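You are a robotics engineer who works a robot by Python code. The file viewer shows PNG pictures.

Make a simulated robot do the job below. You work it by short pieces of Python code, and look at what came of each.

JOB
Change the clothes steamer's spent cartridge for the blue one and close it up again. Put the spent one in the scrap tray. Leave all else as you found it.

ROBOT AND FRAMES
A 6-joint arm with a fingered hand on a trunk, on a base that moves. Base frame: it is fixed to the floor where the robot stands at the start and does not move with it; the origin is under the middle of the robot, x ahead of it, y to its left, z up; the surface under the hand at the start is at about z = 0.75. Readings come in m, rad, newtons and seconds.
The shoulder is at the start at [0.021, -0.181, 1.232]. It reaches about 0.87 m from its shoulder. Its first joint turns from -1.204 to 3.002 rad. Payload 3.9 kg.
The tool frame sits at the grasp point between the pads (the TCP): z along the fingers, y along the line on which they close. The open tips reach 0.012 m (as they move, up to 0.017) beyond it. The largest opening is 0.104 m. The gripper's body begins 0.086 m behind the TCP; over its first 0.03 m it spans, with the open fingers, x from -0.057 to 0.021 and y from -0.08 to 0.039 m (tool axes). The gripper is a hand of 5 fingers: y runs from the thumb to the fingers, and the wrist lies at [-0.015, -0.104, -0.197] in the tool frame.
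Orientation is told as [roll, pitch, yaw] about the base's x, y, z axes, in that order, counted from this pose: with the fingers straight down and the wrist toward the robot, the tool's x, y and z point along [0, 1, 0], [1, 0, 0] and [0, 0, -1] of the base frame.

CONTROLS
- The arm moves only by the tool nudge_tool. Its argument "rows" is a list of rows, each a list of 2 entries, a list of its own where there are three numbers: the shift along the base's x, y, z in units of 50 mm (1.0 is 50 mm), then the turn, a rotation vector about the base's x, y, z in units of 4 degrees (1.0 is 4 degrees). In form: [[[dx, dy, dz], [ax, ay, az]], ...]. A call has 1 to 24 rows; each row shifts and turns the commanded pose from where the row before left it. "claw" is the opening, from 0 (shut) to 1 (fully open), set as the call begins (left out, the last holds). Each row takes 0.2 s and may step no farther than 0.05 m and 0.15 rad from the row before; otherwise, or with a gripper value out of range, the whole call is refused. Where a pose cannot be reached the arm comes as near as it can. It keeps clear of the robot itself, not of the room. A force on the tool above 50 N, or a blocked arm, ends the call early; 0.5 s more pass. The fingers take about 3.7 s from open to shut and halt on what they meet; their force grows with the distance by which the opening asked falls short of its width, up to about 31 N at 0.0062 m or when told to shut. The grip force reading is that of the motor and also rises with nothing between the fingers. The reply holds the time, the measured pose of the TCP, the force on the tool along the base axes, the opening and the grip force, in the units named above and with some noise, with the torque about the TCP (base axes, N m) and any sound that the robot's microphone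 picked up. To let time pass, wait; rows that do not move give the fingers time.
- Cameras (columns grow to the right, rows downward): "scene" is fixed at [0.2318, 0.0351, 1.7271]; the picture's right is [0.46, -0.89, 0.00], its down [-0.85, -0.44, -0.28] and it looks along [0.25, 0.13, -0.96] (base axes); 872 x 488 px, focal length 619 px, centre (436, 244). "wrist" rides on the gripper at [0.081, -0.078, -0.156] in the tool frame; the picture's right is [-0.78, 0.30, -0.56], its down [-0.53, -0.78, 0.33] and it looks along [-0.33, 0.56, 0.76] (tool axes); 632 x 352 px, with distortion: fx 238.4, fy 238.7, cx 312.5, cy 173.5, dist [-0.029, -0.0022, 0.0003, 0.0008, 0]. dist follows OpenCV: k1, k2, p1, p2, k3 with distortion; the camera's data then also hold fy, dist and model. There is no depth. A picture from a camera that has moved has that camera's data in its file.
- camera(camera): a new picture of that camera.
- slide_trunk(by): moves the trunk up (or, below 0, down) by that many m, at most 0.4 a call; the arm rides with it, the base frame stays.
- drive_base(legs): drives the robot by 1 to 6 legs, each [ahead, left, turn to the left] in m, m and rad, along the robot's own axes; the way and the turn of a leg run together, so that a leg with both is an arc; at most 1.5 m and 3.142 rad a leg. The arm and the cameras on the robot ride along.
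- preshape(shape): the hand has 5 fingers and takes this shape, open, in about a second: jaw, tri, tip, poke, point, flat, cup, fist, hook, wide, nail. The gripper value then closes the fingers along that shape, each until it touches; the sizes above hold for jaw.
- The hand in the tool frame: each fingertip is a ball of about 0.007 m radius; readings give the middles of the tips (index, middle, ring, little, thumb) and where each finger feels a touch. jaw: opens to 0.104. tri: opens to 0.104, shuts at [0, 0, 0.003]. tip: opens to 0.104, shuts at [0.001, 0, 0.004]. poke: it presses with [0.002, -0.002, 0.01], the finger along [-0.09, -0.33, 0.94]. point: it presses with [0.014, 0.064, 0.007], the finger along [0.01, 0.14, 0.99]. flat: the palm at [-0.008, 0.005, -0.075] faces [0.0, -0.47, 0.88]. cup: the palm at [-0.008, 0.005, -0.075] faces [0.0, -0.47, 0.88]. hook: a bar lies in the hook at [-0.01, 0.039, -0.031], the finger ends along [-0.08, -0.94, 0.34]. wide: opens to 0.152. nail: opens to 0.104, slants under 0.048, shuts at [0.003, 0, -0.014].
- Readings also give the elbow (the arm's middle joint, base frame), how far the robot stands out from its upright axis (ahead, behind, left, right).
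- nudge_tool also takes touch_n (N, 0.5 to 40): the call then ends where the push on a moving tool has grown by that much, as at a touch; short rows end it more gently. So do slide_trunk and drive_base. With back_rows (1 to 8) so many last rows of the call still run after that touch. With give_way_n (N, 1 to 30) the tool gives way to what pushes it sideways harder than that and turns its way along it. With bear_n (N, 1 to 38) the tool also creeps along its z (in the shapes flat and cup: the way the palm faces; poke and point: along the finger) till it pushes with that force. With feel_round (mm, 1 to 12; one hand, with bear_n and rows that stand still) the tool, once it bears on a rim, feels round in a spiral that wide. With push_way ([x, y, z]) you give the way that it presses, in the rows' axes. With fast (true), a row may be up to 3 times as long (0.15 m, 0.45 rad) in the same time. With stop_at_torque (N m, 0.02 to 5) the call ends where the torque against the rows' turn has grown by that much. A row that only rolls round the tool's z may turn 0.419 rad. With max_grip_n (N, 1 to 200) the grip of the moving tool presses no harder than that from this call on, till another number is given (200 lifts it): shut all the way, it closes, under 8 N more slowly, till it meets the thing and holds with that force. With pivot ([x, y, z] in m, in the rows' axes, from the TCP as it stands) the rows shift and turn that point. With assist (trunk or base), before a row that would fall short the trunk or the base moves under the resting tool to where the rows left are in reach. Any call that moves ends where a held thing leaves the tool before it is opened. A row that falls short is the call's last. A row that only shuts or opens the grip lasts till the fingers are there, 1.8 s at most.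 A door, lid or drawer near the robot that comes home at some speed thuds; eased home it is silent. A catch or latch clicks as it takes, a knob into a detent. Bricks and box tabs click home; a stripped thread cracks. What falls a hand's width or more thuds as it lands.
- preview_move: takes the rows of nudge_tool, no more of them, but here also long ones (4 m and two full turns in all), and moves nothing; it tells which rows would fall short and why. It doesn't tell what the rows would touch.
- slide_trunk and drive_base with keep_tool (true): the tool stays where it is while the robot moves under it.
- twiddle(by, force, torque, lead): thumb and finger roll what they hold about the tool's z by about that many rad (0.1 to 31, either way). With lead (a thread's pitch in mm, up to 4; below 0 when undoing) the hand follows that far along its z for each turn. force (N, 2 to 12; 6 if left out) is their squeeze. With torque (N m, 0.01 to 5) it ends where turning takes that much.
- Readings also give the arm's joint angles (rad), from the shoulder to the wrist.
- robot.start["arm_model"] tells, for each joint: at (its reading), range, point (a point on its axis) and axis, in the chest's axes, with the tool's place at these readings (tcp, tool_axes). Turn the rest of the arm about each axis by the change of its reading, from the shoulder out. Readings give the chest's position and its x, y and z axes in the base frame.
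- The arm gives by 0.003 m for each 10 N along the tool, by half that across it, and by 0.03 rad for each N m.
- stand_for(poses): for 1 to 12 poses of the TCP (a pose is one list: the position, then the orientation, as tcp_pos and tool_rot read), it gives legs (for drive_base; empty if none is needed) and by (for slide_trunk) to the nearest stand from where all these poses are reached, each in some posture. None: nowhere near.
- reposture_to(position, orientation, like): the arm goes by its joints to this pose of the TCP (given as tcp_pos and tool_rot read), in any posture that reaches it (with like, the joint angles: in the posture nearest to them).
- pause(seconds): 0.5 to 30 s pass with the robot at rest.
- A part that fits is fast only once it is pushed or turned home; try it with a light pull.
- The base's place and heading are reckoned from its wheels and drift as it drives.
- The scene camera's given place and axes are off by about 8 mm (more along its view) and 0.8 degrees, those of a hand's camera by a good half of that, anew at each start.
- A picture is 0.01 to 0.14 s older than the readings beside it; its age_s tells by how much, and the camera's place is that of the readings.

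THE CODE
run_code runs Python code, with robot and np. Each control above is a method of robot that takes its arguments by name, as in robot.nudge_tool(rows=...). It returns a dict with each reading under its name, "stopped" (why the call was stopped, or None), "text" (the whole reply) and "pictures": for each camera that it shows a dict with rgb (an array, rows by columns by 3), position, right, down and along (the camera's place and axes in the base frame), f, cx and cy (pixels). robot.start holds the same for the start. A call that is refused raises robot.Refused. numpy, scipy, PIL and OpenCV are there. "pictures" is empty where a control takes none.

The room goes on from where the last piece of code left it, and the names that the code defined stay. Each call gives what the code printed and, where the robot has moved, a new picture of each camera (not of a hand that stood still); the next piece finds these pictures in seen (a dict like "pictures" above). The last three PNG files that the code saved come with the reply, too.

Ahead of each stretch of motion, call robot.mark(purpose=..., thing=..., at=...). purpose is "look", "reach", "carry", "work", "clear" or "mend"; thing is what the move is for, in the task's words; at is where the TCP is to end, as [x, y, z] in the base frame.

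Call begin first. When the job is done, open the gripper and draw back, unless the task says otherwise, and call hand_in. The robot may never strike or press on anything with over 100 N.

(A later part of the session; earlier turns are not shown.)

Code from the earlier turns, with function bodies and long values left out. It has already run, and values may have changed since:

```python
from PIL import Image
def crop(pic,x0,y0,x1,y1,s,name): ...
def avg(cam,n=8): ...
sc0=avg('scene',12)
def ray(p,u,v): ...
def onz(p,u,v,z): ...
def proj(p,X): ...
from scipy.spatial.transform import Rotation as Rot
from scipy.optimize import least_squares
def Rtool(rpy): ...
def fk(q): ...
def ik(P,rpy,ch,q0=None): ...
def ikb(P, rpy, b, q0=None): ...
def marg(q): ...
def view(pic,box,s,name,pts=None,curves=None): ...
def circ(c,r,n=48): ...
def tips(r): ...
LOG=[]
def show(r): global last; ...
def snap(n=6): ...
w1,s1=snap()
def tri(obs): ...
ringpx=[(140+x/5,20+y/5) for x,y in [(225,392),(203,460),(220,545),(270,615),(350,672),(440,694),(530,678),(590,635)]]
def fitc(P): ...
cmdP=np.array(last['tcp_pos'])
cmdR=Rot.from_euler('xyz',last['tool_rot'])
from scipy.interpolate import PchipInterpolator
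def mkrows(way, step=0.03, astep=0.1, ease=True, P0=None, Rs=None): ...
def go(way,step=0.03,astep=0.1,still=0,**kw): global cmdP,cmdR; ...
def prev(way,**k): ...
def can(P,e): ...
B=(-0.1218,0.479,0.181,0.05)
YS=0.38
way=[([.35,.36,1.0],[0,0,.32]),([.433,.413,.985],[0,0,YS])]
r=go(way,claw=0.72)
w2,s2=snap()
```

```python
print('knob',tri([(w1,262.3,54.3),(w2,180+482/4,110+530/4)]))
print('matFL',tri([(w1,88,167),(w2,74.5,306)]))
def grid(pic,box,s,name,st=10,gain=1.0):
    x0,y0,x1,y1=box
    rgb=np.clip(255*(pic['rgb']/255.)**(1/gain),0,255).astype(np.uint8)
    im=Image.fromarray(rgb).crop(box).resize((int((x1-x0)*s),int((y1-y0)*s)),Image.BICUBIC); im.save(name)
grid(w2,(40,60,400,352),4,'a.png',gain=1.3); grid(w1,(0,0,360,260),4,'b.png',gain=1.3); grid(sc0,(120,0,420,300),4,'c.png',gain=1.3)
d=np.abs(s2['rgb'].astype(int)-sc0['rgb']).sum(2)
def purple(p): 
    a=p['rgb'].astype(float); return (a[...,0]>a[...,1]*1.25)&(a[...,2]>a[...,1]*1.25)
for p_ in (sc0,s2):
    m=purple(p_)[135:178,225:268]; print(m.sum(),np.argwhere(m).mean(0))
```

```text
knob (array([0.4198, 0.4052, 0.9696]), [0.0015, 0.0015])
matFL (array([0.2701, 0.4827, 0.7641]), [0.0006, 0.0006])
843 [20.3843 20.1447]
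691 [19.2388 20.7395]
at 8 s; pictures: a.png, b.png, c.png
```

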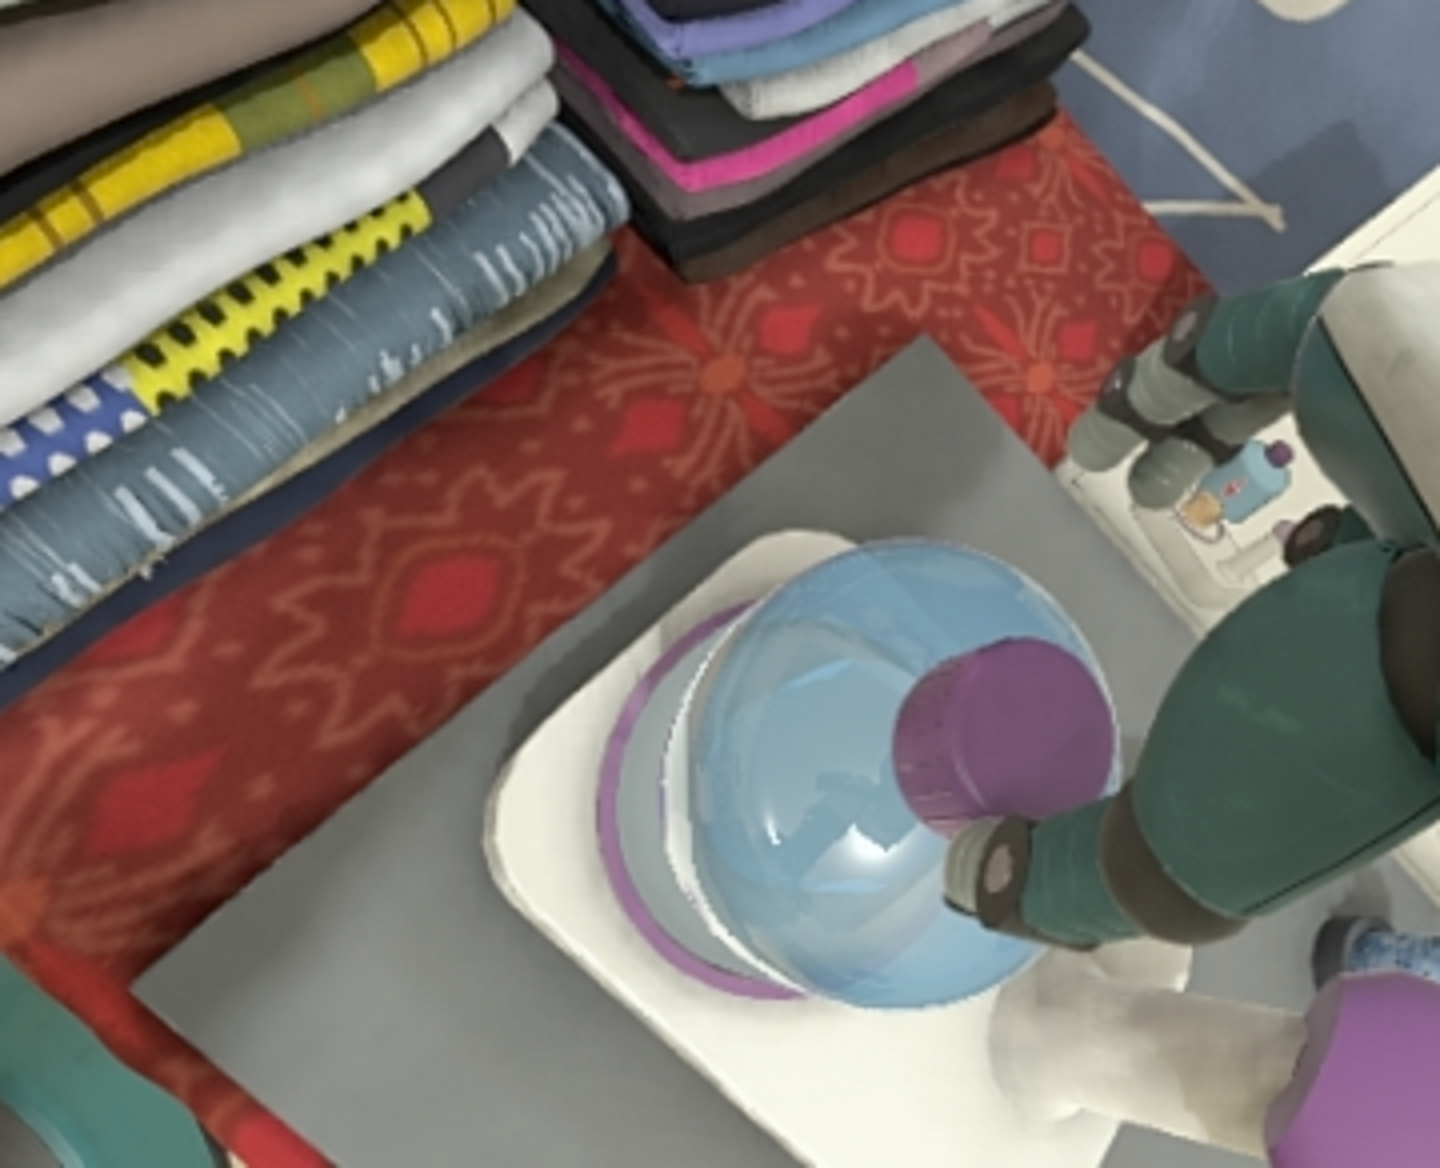

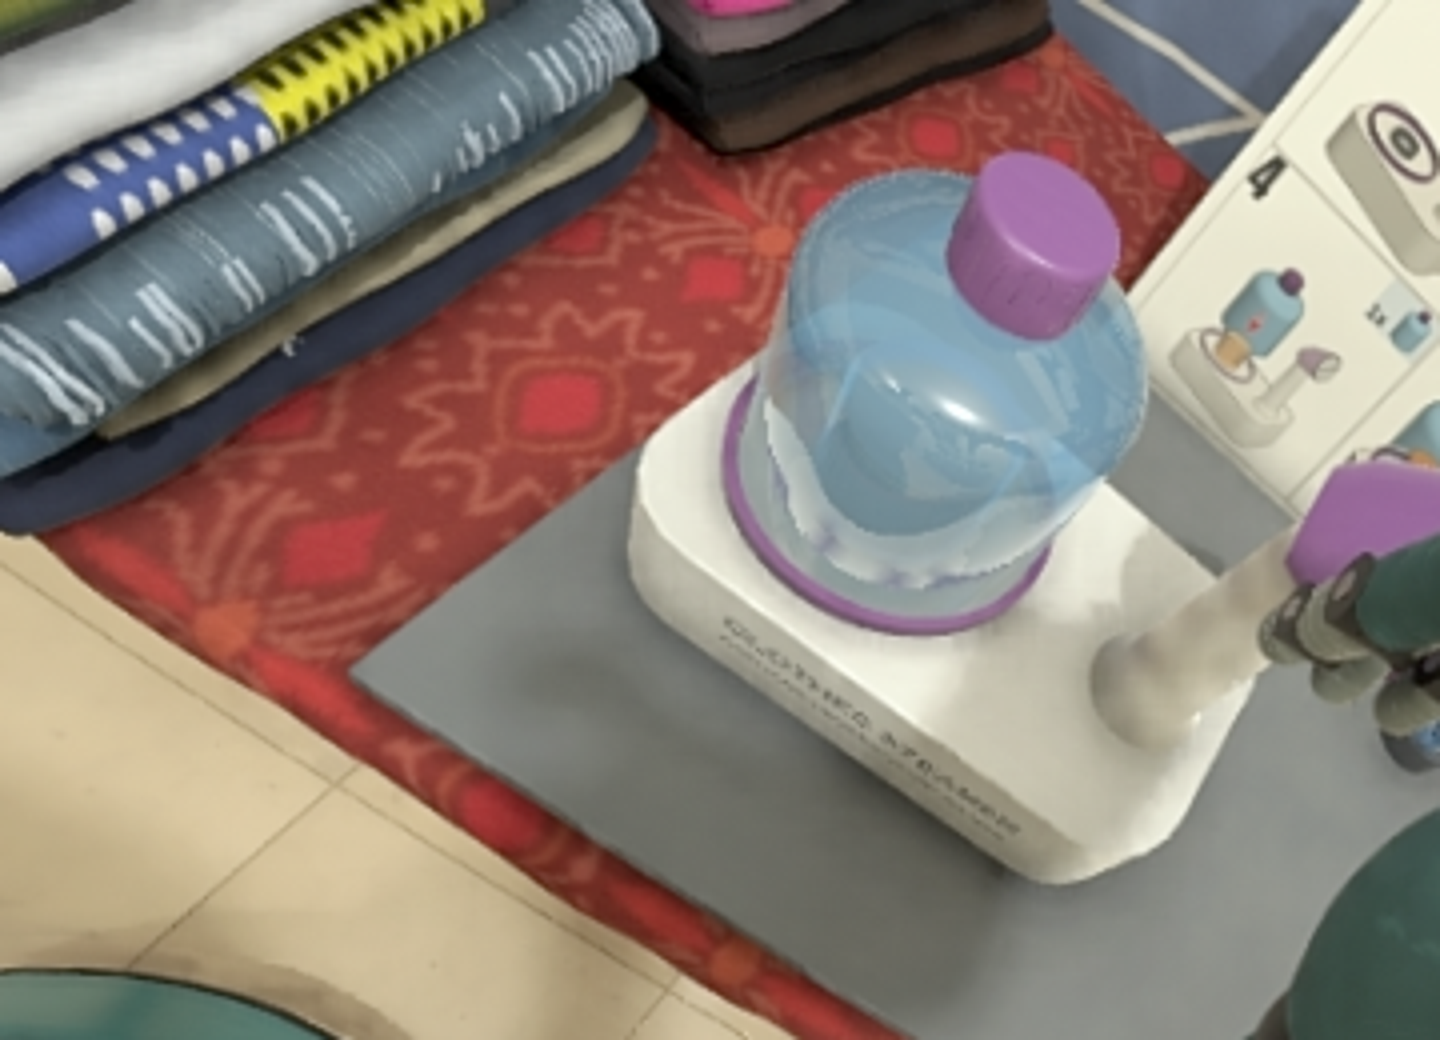

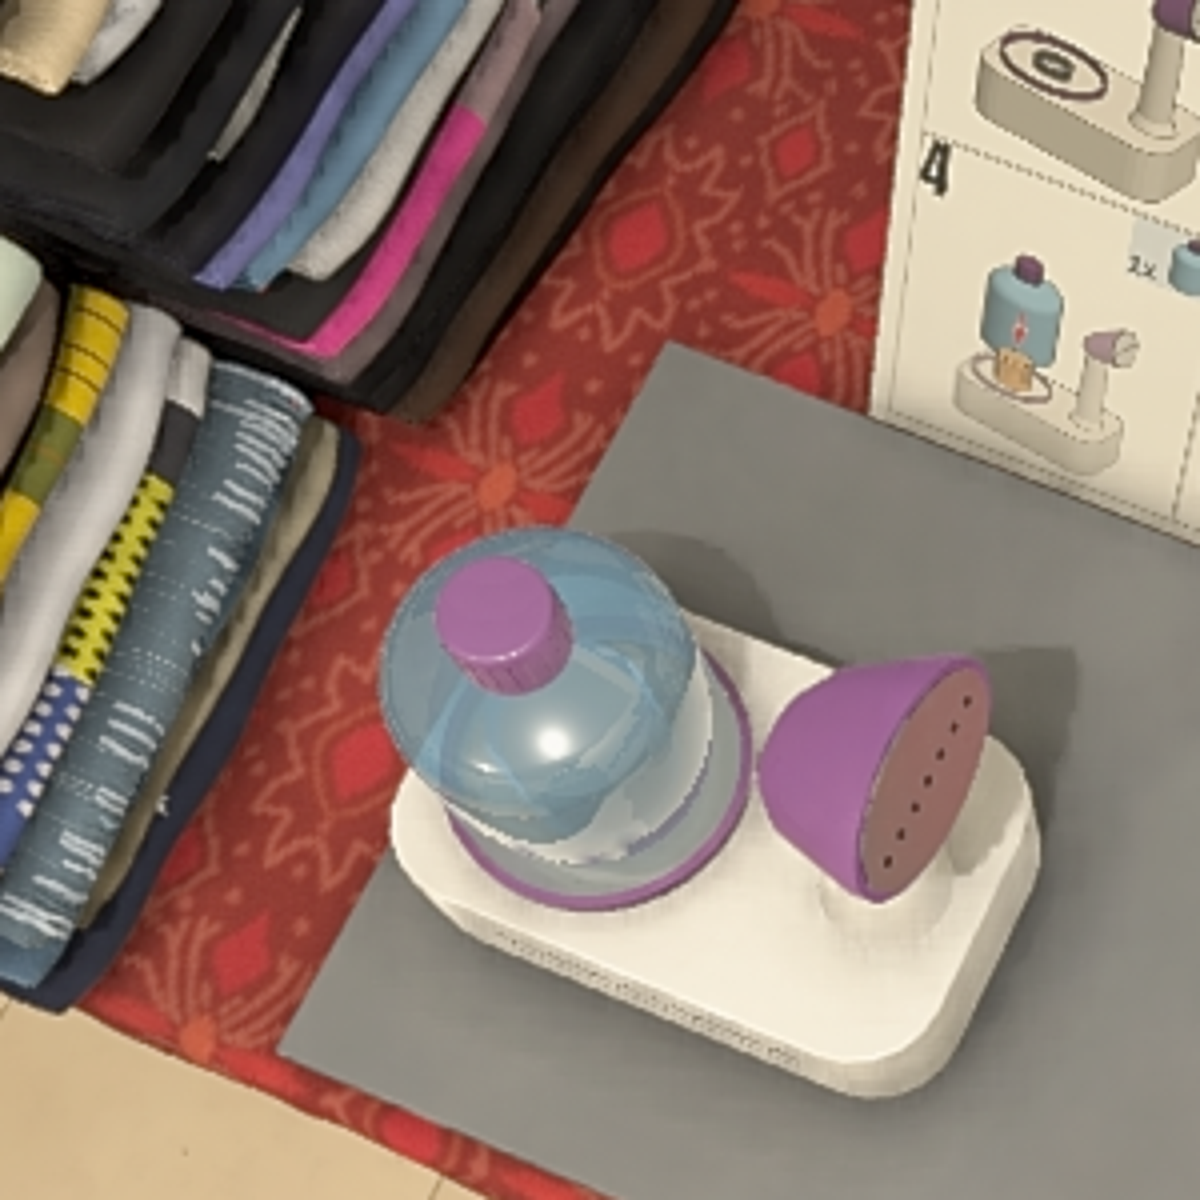

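```python
OBS=[]
def add(pic,x0,y0,s,d):
    for k,(x,y) in d.items(): OBS.append((pic,k,x0+x/s,y0+y/s))
add(w2,40,60,4,dict(t_f1=(723,374),t_f2=(1039,378),m_BL=(924,333),m_FL=(130,990),t_A=(448,594),t_B=(153,801),t_C=(648,427),t_D=(789,327),t_E=(914,238),t_F=(1044,245),yb=(155,415),knob=(1038,729),t_f3=(15,908)))
add(w2,180,110,4,dict(ctop=(921,767)))
add(w1,0,0,4,dict(t_f1=(771,240),m_FL=(349,672),t_A=(558,403),t_B=(332,549),t_C=(713,279),t_E=(936,135),yb=(280,143),t_f3=(225,627),knob=(1049,214),ck=(1290,281),cr=(1404,143)))
add(w2,40,60,4,dict(ck=(1279,453)))
add(sc0,120,0,4,dict(t_f1=(497,486),t_f2=(832,312),m_BL=(669,341),m_FL=(278,1052),t_B=(243,955),t_D=(541,403),t_E=(637,240),t_F=(794,151),yb=(90,688),t_f3=(198,1040),knob=(494,608),ck=(1029,269),cr=(1054,66)))
add(sc0,440,150,5,dict(ctop=(168,150)))
add(sc0,330,0,4,dict(cTR=(1247,104))); add(w1,270,0,5,dict(cTR=(1131,577)))
add(sc0,100,200,2,dict(t_f4=(346,212))); add(w1,0,0,4,dict(t_f4=(735,961)))
TIPOBS=[(w2,tips(w2['r'])[0],180+538/4,110+241/4),(w2,tips(w2['r'])[1],180+600/4,110+280/4)]
CAL=np.zeros(12)
def cal(p,c=None):
    c=CAL if c is None else c
    d=c[:6] if 'dist' in p else c[6:12]
    R=np.array([p['right'],p['down'],p['along']]).T; Rn=R@Rot.from_rotvec(d[3:]).as_matrix()
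    q=dict(p); q['position']=np.array(p['position'])+R@d[:3]; q['right'],q['down'],q['along']=Rn.T; return q
def BA(zprior=(0.75,0.005),verbose=True):
    global CAL,PT,ZT
    names=sorted({o[1] for o in OBS})
    X0=np.array([tri([(cal(o[0]),o[2],o[3]) for o in OBS if o[1]==n])[0] for n in names])
    pics={id(o[0]):o[0] for o in OBS}
    grp={k:([names.index(o[1]) for o in OBS if id(o[0])==k],np.array([o[2:] for o in OBS if id(o[0])==k])) for k in pics}
    def f(x):
        X=x[13:].reshape(-1,3); out=[]
        for k,(ii,uv) in grp.items(): out.append(((proj(cal(pics[k],x),X[ii])-uv)/0.6).ravel())
        for p,P,u,v in TIPOBS: out.append((proj(cal(p,x),P)[0]-[u,v])/1.0)
        out+= [x[:3]/.004,x[3:6]/.008,x[6:9]/.02,x[9:12]/.02,[(x[12]-zprior[0])/zprior[1]]]
        out.append([(X[i,2]-x[12]-(0.002 if n[0]=='m' else 0))/.0007 for i,n in enumerate(names) if n[:2] in('t_','m_')])
        return np.concatenate(out)
    s=least_squares(f,np.r_[CAL,.75,X0.ravel()],loss='soft_l1',x_scale=0.01)
    CAL=s.x[:12]; ZT=s.x[12]; PT=dict(zip(names,s.x[13:].reshape(-1,3)))
    print('cal',CAL,'zt',ZT,'rms',np.sqrt(np.mean(s.fun**2)))
    if verbose:
        for o in OBS:
            e=proj(cal(o[0]),PT[o[1]])[0]-o[2:]
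            if np.linalg.norm(e)>1.2: print(o[1],'dist' in o[0],e)
        print([proj(cal(p),P)[0]-[u,v] for p,P,u,v in TIPOBS])
BA(); print(PT['knob'],PT['ctop'])
K=PT['knob']
cs=[circ(K,.0185),circ(K-[0,0,.027],.0185),circ(K-[0,0,.143],.0625)]
view(cal(w2),(180,170,360,330),5,'a.png',curves=cs); view(cal(w1),(140,20,340,230),5,'b.png',curves=cs); view(cal(sc0),(200,110,400,290),5,'c.png',curves=cs)
```

```text
cal [ 0.0012  0.0007  0.0019 -0.004   0.0008  0.0051  0.0083  0.0062  0.005
 -0.0097  0.0053 -0.0015] zt 0.7515567622750516 rms 0.6907444663270826
m_FL True [ 0.5988 -2.5236]
m_FL True [-0.8986  1.0371]
[array([0.6927, 0.2789]), array([-0.5628, -0.1798])]
[0.4213 0.4032 0.9683] [0.5757 0.1317 0.8405]
at 8 s; pictures: a.png, b.png, c.png
```

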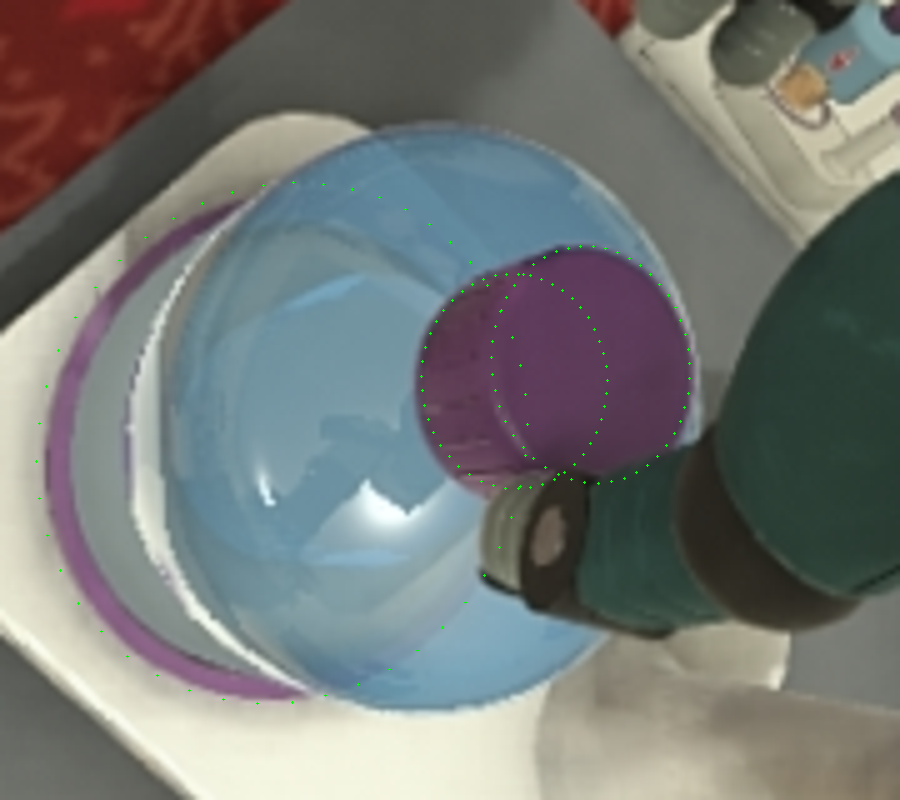

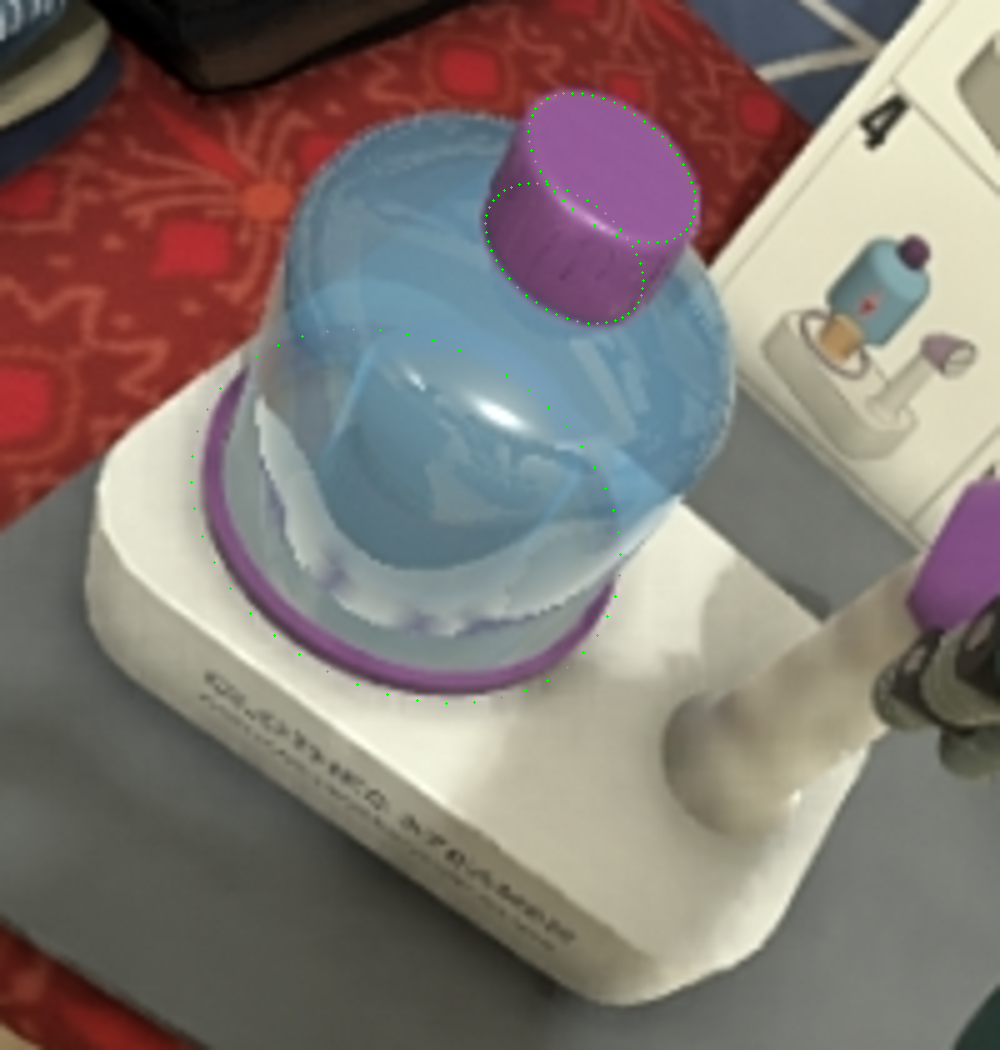

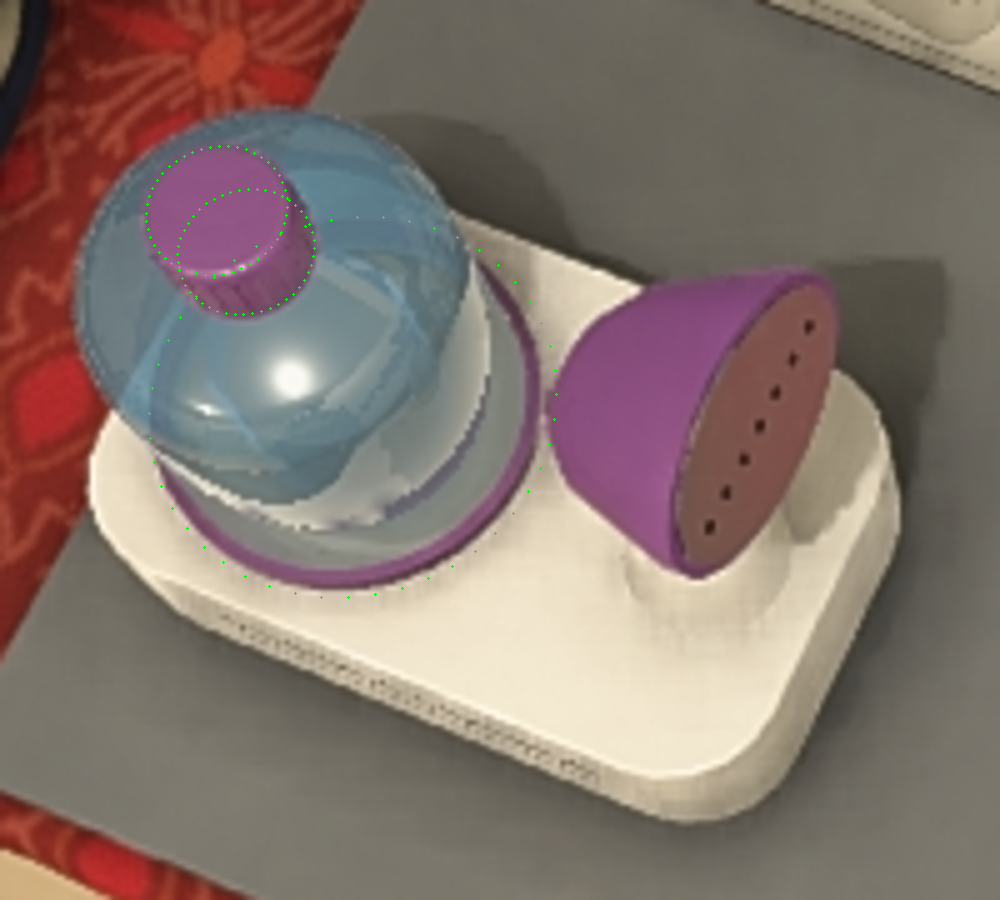

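```python
def sync():
    global cmdP,cmdR
    cmdP=np.array(last['tcp_pos'],float)
def brief(r):
    global last
    last=r; LOG.append(r)
    skip=('shape','elbow','robot x','stands out','chest','joints allow','at ')
    print('; '.join(l for l in r['text'].split('\n') if not l.startswith(skip)),'| stopped:',r['stopped'])
show=brief
Z=[[0,0,0],[0,0,0]]
def grip(claw,n=1,**kw):
    r=robot.nudge_tool(rows=[Z]*n,claw=claw,**kw); show(r); return r
sync()
robot.mark(purpose='reach',thing='water tank of the clothes steamer',at=[0.421,0.4038,0.958])
r=go([([.4225,.405,.976],None),([.421,.4038,.958],None)],step=0.015,claw=0.6)
w3,s3=snap(3)
view(cal(w3),(220,130,400,310),5,'a.png',tips(r),cs)
```

```text
time_s: 9.6; tcp_pos: [0.4202, 0.4038, 0.959]; tool_rot: [0.002, 0.0, 0.378]; force: [1.3, -0.4, 0.1]; moment: [0.0, 0.02, -0.03]; finger_gap: 0.0618; finger_force: 0.1; fingertips: [[0.0086, 0.0383, 0.0041], [-0.0084, 0.0385, 0.004], [-0.025, -0.0065, -0.0553], [-0.0373, -0.0087, -0.0622], [-0.0002, -0.0388, 0.003]]; joint angles: [0.396, -0.131, 0.0, 1.901, -0.007, -1.648, -0.187]; trunk travel left (down, up): [-0.387, 0.071] | stopped: None
at 10 s; pictures: scene, wrist, a.png
```

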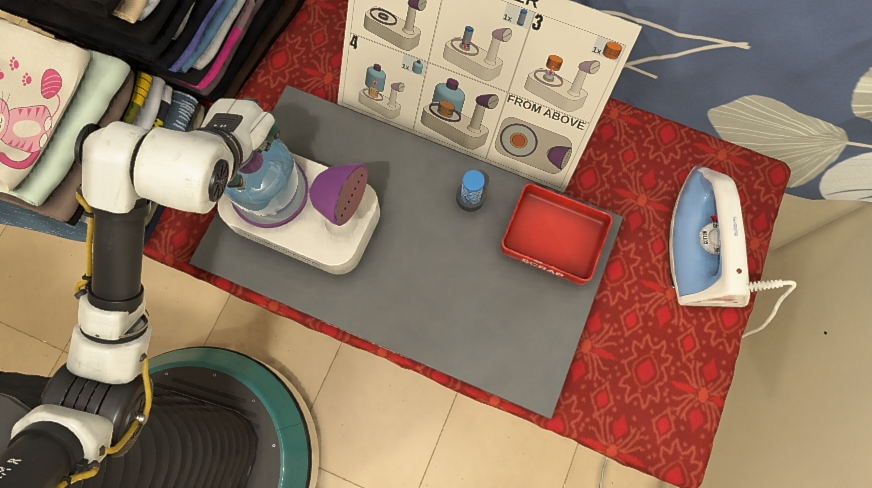

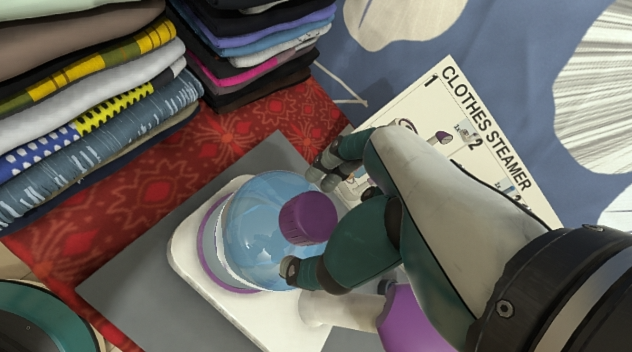

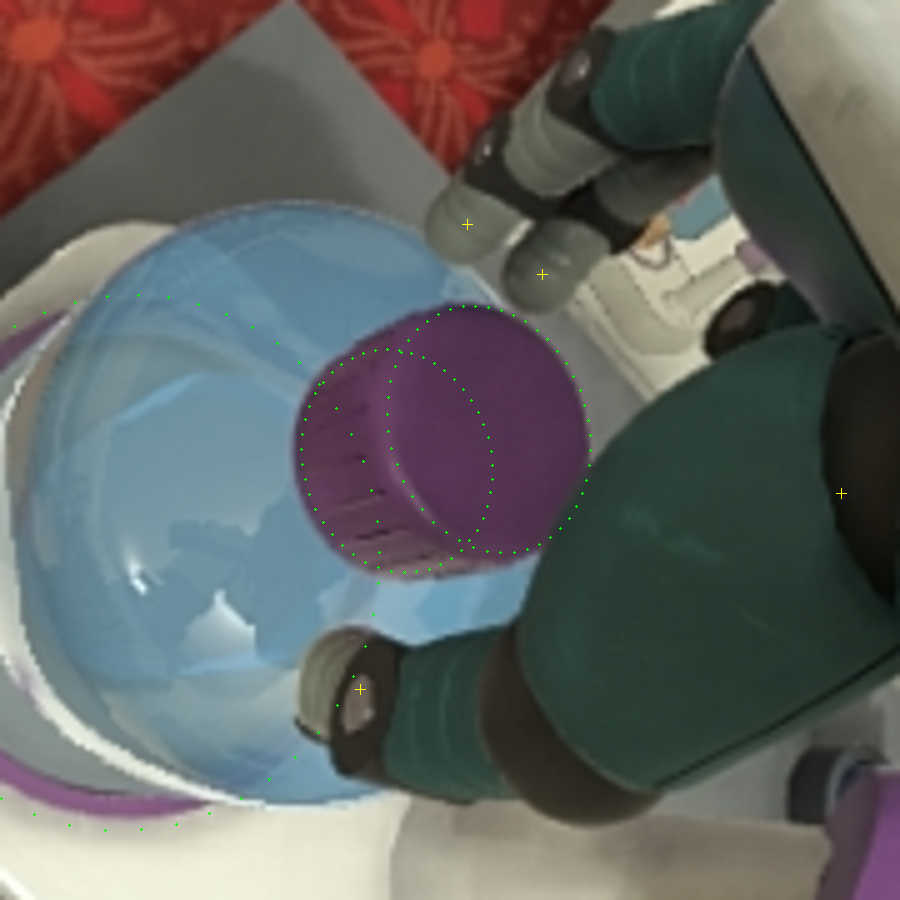

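```python
r=grip(0,n=2,max_grip_n=22)
TANK_G=(np.array(r['tcp_pos']),cmdP.copy(),cmdR.as_euler('xyz'))
w4,s4=snap(3)
view(cal(w4),(220,130,400,310),5,'a.png',tips(r),cs)
sC=cal(sc0)
for n,(u,v,z) in dict(matFL=(190,263,.754),matBR=(622,216,.754),matFR=(552,417,.754),cartbase=(470.5,198,.754),trayFL=(502,247,.785),trayFR=(587,281,.785),trayBR=(613,216,.785),trayBL=(526,182,.785),cardL=(338,104,.75),cardR=(564,192,.75),baseFR=(346,265,.82),baseBR=(378,197,.82),stem=(341.5,223,.825)).items(): print(n,onz(sC,u,v,z))
for z in (.96,.98,1.0): print(onz(sC,352,195,z),onz(sC,339,225,z),onz(sC,363,165,z),onz(sC,309.5,191,z))
print(tri([(sC,309.5,191),(cal(w1),325,128)]))
```

```text
time_s: 11.9; tcp_pos: [0.4203, 0.4039, 0.9593]; tool_rot: [0.004, -0.002, 0.378]; force: [0.3, 0.8, 0.5]; mean force: [0.01, 0.0, 0.28]; moment: [0.01, 0.01, 0.0]; finger_gap: 0.0308; finger_force: 14.7; fingertips: [[0.0095, 0.0219, 0.0041], [-0.0088, 0.0232, 0.0042], [-0.0247, -0.007, -0.0619], [-0.0364, -0.0079, -0.0672], [-0.0001, -0.0259, 0.0028]]; touch: [[0.0068, 0.0185, 0.0036], [-0.0074, 0.019, 0.004], -, -, [0.0002, -0.0197, 0.0033]]; joint angles: [0.398, -0.131, 0.0, 1.901, -0.009, -1.648, -0.187]; trunk travel left (down, up): [-0.387, 0.071] | stopped: None
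matFL [0.2712 0.4841 0.754 ]
matBR [ 0.663  -0.1042  0.754 ]
matFR [ 0.3187 -0.132   0.754 ]
cartbase [0.577 0.132 0.754]
trayFL [0.5152 0.0484 0.785 ]
trayFR [ 0.5259 -0.0922  0.785 ]
trayBR [ 0.6426 -0.0872  0.785 ]
trayBL [0.6318 0.0608 0.785 ]
cardL [0.6291 0.4149 0.75  ]
cardR [ 0.6596 -0.002   0.75  ]
baseFR [0.3724 0.2436 0.82  ]
baseBR [0.4895 0.2528 0.82  ]
stem [0.4258 0.2807 0.825 ]
[0.4363 0.249  0.96  ] [0.3927 0.2438 0.96  ] [0.4799 0.2568 0.96  ] [0.4158 0.3012 0.96  ]
[0.4309 0.2432 0.98  ] [0.3885 0.2381 0.98  ] [0.4734 0.2507 0.98  ] [0.4109 0.294  0.98  ]
[0.4255 0.2373 1.    ] [0.3843 0.2323 1.    ] [0.4669 0.2446 1.    ] [0.4061 0.2867 1.    ]
(array([0.4159, 0.3015, 0.9609]), [0.0006, 0.0006])
at 12 s; pictures: scene, wrist, a.png
```

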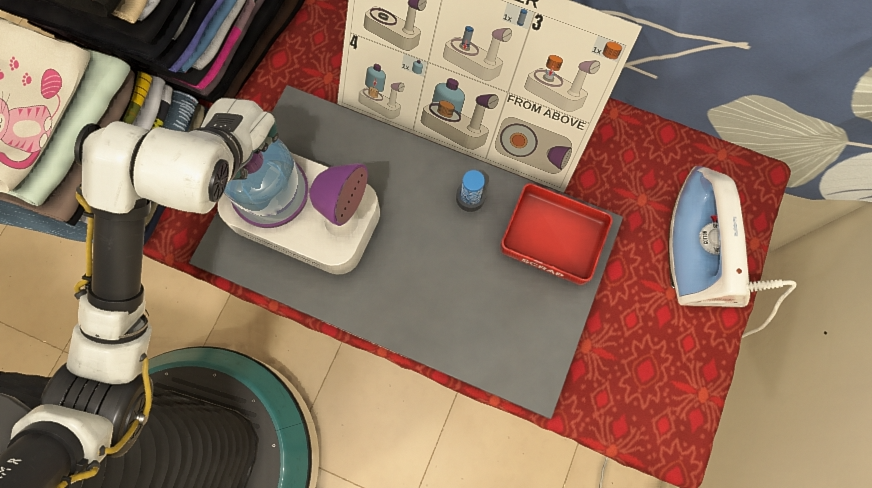

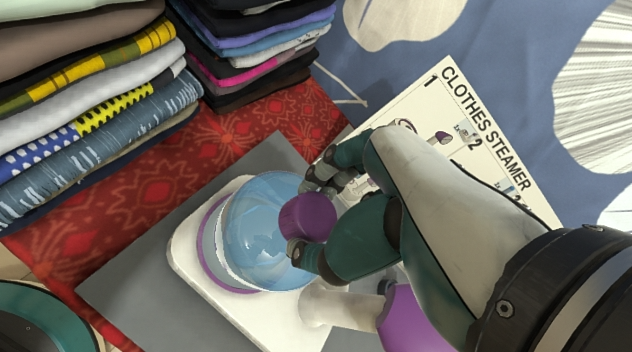

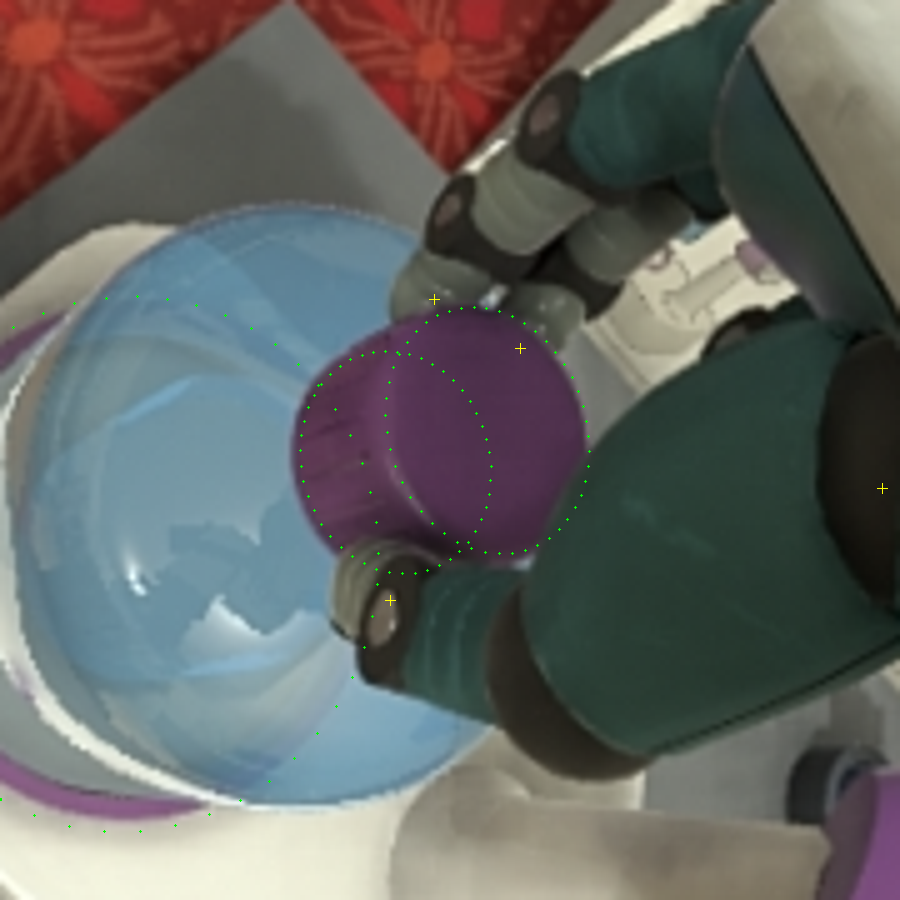

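```python
robot.mark(purpose='carry',thing='water tank',at=[0.41,0.02,0.892])
P=cmdP.copy()
r=go([(P+[0,0,.02],None)],step=0.005,touch_n=18)
w5,s5=snap(3)
view(cal(s5),(200,90,400,290),4,'a.png',None,cs)
```

```text
time_s: 13.4; tcp_pos: [0.4192, 0.4035, 0.9786]; tool_rot: [0.004, 0.0, 0.378]; force: [-0.1, 0.6, -1.2]; moment: [0.02, 0.03, -0.01]; finger_gap: 0.0291; finger_force: 22.4; fingertips: [[0.0095, 0.0219, 0.0041], [-0.0102, 0.0217, 0.0043], [-0.0249, -0.0043, -0.0664], [-0.0365, -0.0049, -0.0709], [0.0012, -0.0238, 0.0027]]; touch: [[0.0067, 0.0179, 0.004], [-0.0078, 0.0188, 0.0047], -, -, [-0.0008, -0.0184, 0.0022]]; joint angles: [0.433, -0.134, 0.0, 1.922, -0.012, -1.705, -0.185]; trunk travel left (down, up): [-0.387, 0.071] | stopped: None
at 13 s; pictures: scene, wrist, a.png
```

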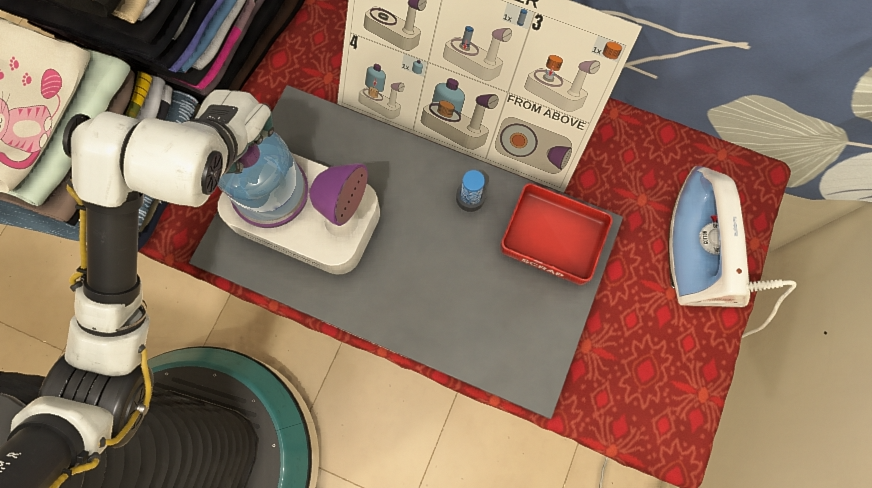

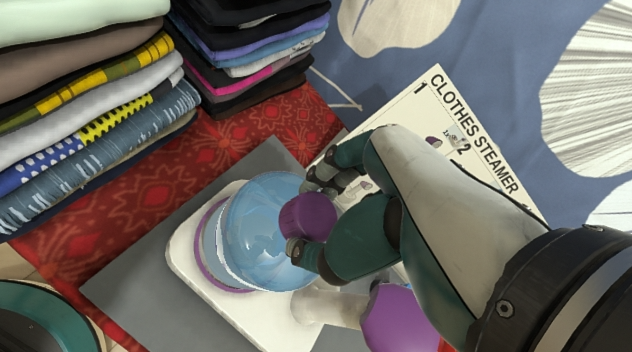

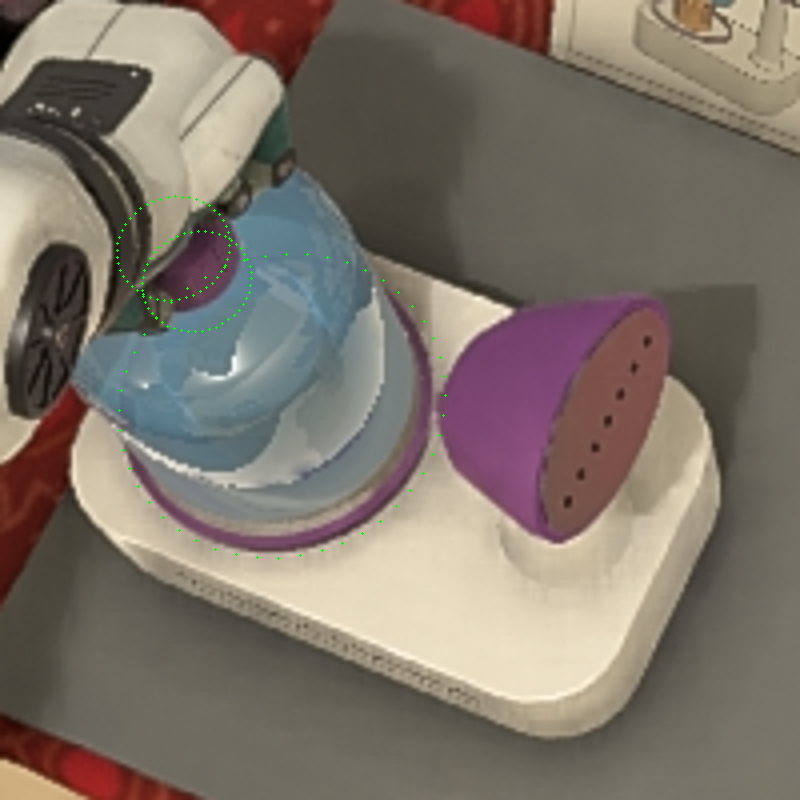

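```python
r=go([(P+[0,0,.082],None)],step=0.02)
w6,s6=snap(3)
view(cal(s6),(200,90,400,290),4,'a.png',None,[circ([.4213,.4032,z],.024) for z in (.82,.87)])
print('front'); prev([([.33,.36,1.025],[0,0,.3]),([.31,.26,1.0],[0,0,.05]),([.335,.15,.97],[0,0,-.15]),([.41,.02,.91],[0,0,-.3])])
print('back'); prev([([.545,.35,1.04],[0,0,.25]),([.565,.24,1.035],[0,0,.05]),([.50,.11,1.02],[0,0,-.15]),([.41,.02,.91],[0,0,-.3])])
print(PT['cr'],PT['ck'],PT['cTR'])
```

```text
time_s: 14.8; tcp_pos: [0.4207, 0.4036, 1.0409]; tool_rot: [0.002, -0.002, 0.378]; force: [0.1, -0.3, -1.9]; moment: [-0.02, 0.0, 0.02]; finger_gap: 0.0288; finger_force: 21.6; fingertips: [[0.0095, 0.0219, 0.0041], [-0.0106, 0.0223, 0.0031], [-0.0249, -0.0043, -0.0664], [-0.0365, -0.0049, -0.0709], [0.0012, -0.0238, 0.0027]]; touch: [[0.0074, 0.0182, 0.0037], [-0.008, 0.0193, 0.0041], -, -, [-0.0004, -0.0183, 0.0031]]; joint angles: [0.559, -0.143, 0.0, 1.97, -0.026, -1.876, -0.175]; trunk travel left (down, up): [-0.387, 0.071] | stopped: None
front
would fall short: row 10, 11, 12, 13, 14, 15 (row 10: the arm can't take that pose from this posture; short by 0.011 m and 0.017 rad; another posture of the arm reaches the last pose; with assist the robot looks for a place from which the rows are in reach)
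fingertips at the last pose, as now bent (base frame): [[0.434, 0.022, 0.908], [0.428, 0.004, 0.909], [0.399, -0.003, 0.978], [0.394, -0.014, 0.983], [0.387, 0.028, 0.909]]
back
every row is in reach
fingertips at the last pose, as now bent (base frame): [[0.433, 0.022, 0.908], [0.428, 0.004, 0.909], [0.399, -0.002, 0.978], [0.394, -0.014, 0.983], [0.387, 0.028, 0.909]]
[0.7215 0.3606 0.9144] [0.6789 0.3555 0.8393] [0.8052 0.0084 1.0133]
at 15 s; pictures: scene, wrist, a.png
```

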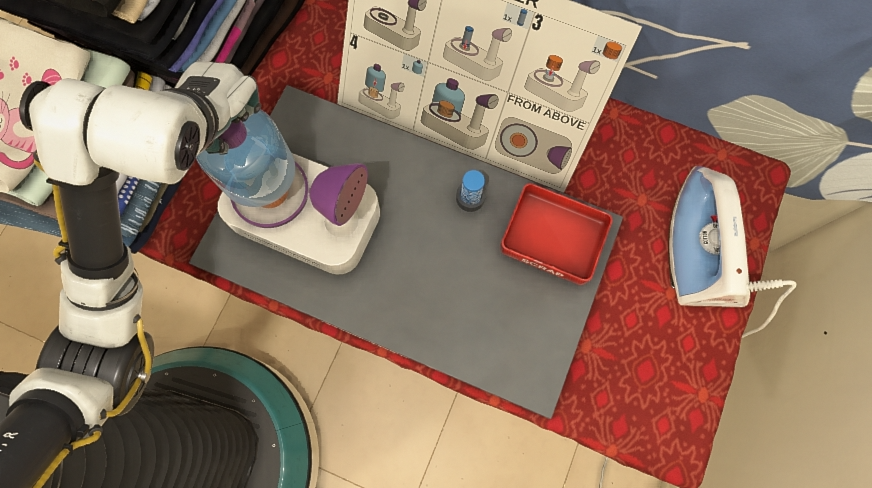

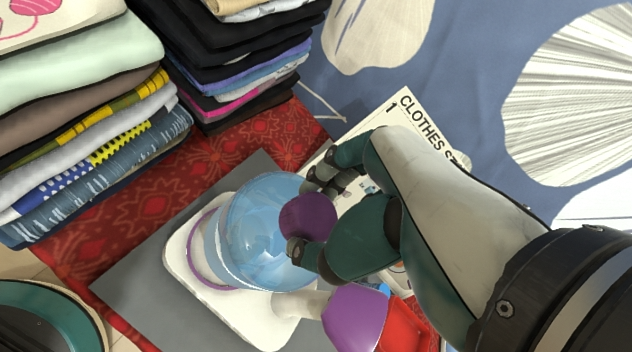

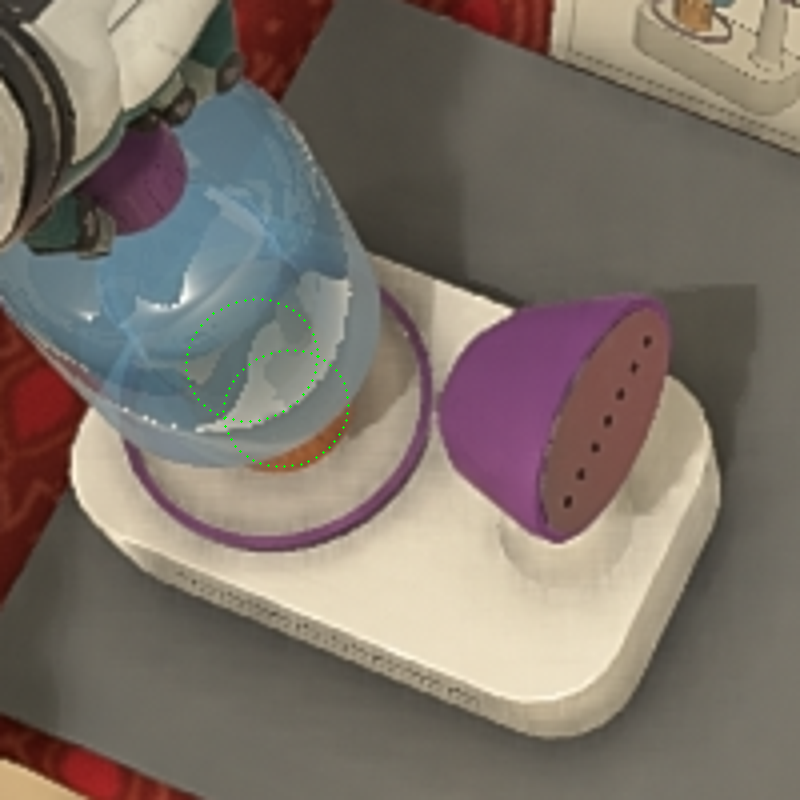

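```python
for yaw in (-.4,-.2,0.):
    print(yaw,[can([.425,-.035,z],[0,0,yaw])[:40] for z in (.88,.93,.96)],ikb([.425,-.035,.93],[0,0,yaw],B))
print(can([.43,.125,.78],[0,0,.25]),ikb([.43,.125,.78],[0,0,.25],B),can([.43,.125,.88],[0,0,.25]))
TW=[([.53,.365,1.04],[0,0,.3]),([.575,.25,1.035],[0,0,.1]),([.53,.11,1.02],[0,0,-.15]),([.445,0.0,.965],[0,0,-.3]),([.425,-.035,.905],[0,0,-.3])]
prev(TW,step=0.035)
for dz in (-.05,-.08,-.11):
    b=B[:3]+(dz,)
    print(dz,ikb([.572,-.005,.83],[0,0,-.3],b),ikb([.576,.132,.825],[0,0,.45],b),ikb([.421,.404,.93],[0,0,.38],b),sep='\n')
```

```text
-0.4 ['every row is in reach', 'every row is in reach', 'every row is in reach'] (array([ 0.0154,  1.0833,  1.5638,  0.6882, -1.016 ,  0.6939]), np.float64(1.464603609219966e-13))
-0.2 ['every row is in reach', 'every row is in reach', 'every row is in reach'] (array([-0.0195,  1.1501,  1.5396,  0.8836, -0.9013,  0.4548]), np.float64(3.865500418061217e-11))
0.0 ['every row is in reach', 'every row is in reach', 'every row is in reach'] (array([-0.0008,  1.1822,  1.4881,  1.1033, -0.8579,  0.1379]), np.float64(4.663176904688931e-10))
every row is in reach (array([ 0.1488,  0.5959,  1.4254,  0.7051, -0.9223, -0.189 ]), np.float64(1.2053315884633975e-13)) every row is in reach
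every row is in reach
fingertips at the last pose, as now bent (base frame): [[0.449, -0.033, 0.903], [0.443, -0.051, 0.904], [0.414, -0.058, 0.973], [0.409, -0.069, 0.978], [0.402, -0.027, 0.904]]
-0.05
(array([ 0.9444,  0.5908,  0.6459,  0.3381, -0.9888,  0.023 ]), np.float64(2.7737312153637853e-11))
(array([ 0.9035,  0.5107,  0.835 ,  0.7034, -1.2253, -0.6407]), np.float64(1.2413277234963173e-10))
(array([ 0.5597, -0.15  ,  1.9686, -0.0311, -1.8533, -0.1855]), np.float64(1.7376786467239213e-10))
-0.08
(array([ 0.94  ,  0.6092,  0.7428,  0.3405, -1.0809,  0.0453]), np.float64(4.48361773470173e-14))
(array([ 0.9106,  0.5256,  0.9129,  0.6982, -1.2976, -0.5936]), np.float64(2.7459960332446913e-11))
(array([ 0.6291, -0.152 ,  1.9797, -0.035 , -1.9332, -0.179 ]), np.float64(5.679231694440425e-10))
-0.11
(array([ 0.9567,  0.6241,  0.8071,  0.3393, -1.1603,  0.056 ]), np.float64(1.442140499597365e-14))
(array([ 0.9321,  0.5379,  0.9685,  0.6931, -1.3647, -0.5574]), np.float64(4.382687432915836e-11))
(array([ 0.702 , -0.1531,  1.9824, -0.0378, -2.0071, -0.1716]), np.float64(0.0003310860989067785))
at 15 s; pictures: scene, wrist
```

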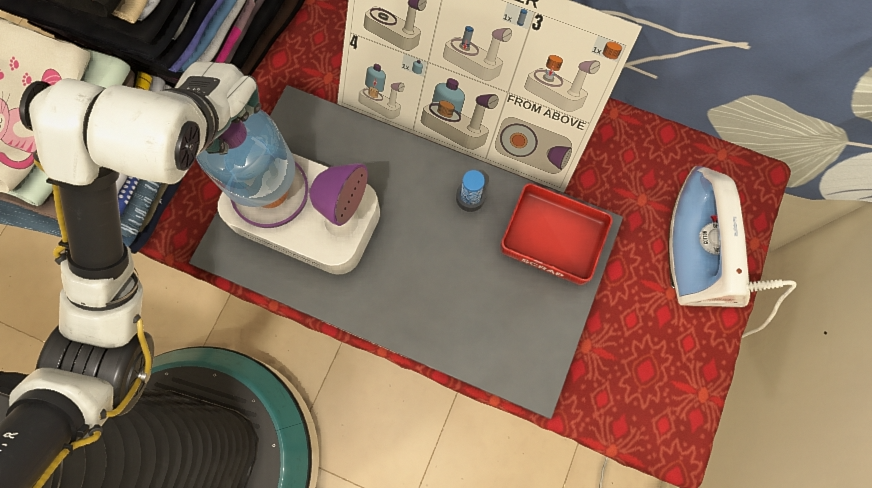

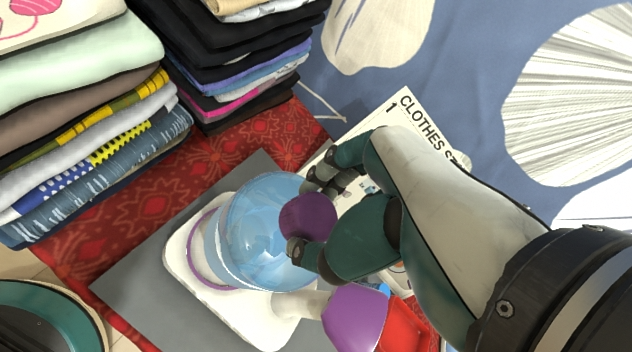

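```python
robot.mark(purpose='carry',thing='water tank',at=[0.425,-0.035,0.89])
r=go(TW,step=0.028)
if not r['stopped']:
    r=go([([.425,-.035,.88],None)],step=0.003,touch_n=2.5)
w7,s7=snap(4)
view(cal(s7),(200,110,400,290),5,'a.png',None,[circ([.4213,.4032,z],.025) for z in (.823,.868)])
```

```text
time_s: 20.4; tcp_pos: [0.4244, -0.0364, 0.9077]; tool_rot: [0.0, 0.0, -0.298]; force: [-0.2, -0.8, -2.0]; moment: [0.01, -0.02, 0.01]; finger_gap: 0.0279; finger_force: 21.6; fingertips: [[0.0088, 0.0208, 0.0027], [-0.0094, 0.022, 0.0044], [-0.0249, -0.0043, -0.0664], [-0.0365, -0.0049, -0.0709], [0.0, -0.0239, 0.0036]]; touch: [[0.0074, 0.0178, 0.0037], [-0.0068, 0.0192, 0.0042], -, -, [-0.0005, -0.0198, 0.0031]]; joint angles: [0.002, 1.042, 0.0, 1.506, 0.726, -0.948, 0.538]; trunk travel left (down, up): [-0.387, 0.071] | stopped: None
time_s: 22.1; tcp_pos: [0.4252, -0.0359, 0.8973]; tool_rot: [0.0, 0.0, -0.298]; force: [-0.1, 1.0, -0.3]; moment: [0.01, 0.02, -0.02]; finger_gap: 0.0279; finger_force: 21.7; fingertips: [[0.0088, 0.0208, 0.0027], [-0.0094, 0.022, 0.0044], [-0.0249, -0.0043, -0.0664], [-0.0365, -0.0049, -0.0709], [0.0, -0.0239, 0.0036]]; touch: [[0.0074, 0.0185, 0.0039], [-0.0065, 0.0175, 0.0034], -, -, [0.0, -0.0193, 0.0033]]; joint angles: [0.017, 1.009, 0.0, 1.485, 0.705, -0.944, 0.517]; trunk travel left (down, up): [-0.387, 0.071]; stopped in row 6: the force on the tool changed by as much as was asked; the commanded pose now lies on the row's line, as far along as the tool got | stopped: stopped in row 6: the force on the tool changed by as much as was asked; the commanded pose now lies on the row's line, as far along as the tool got
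at 22 s; pictures: scene, wrist, a.png
```

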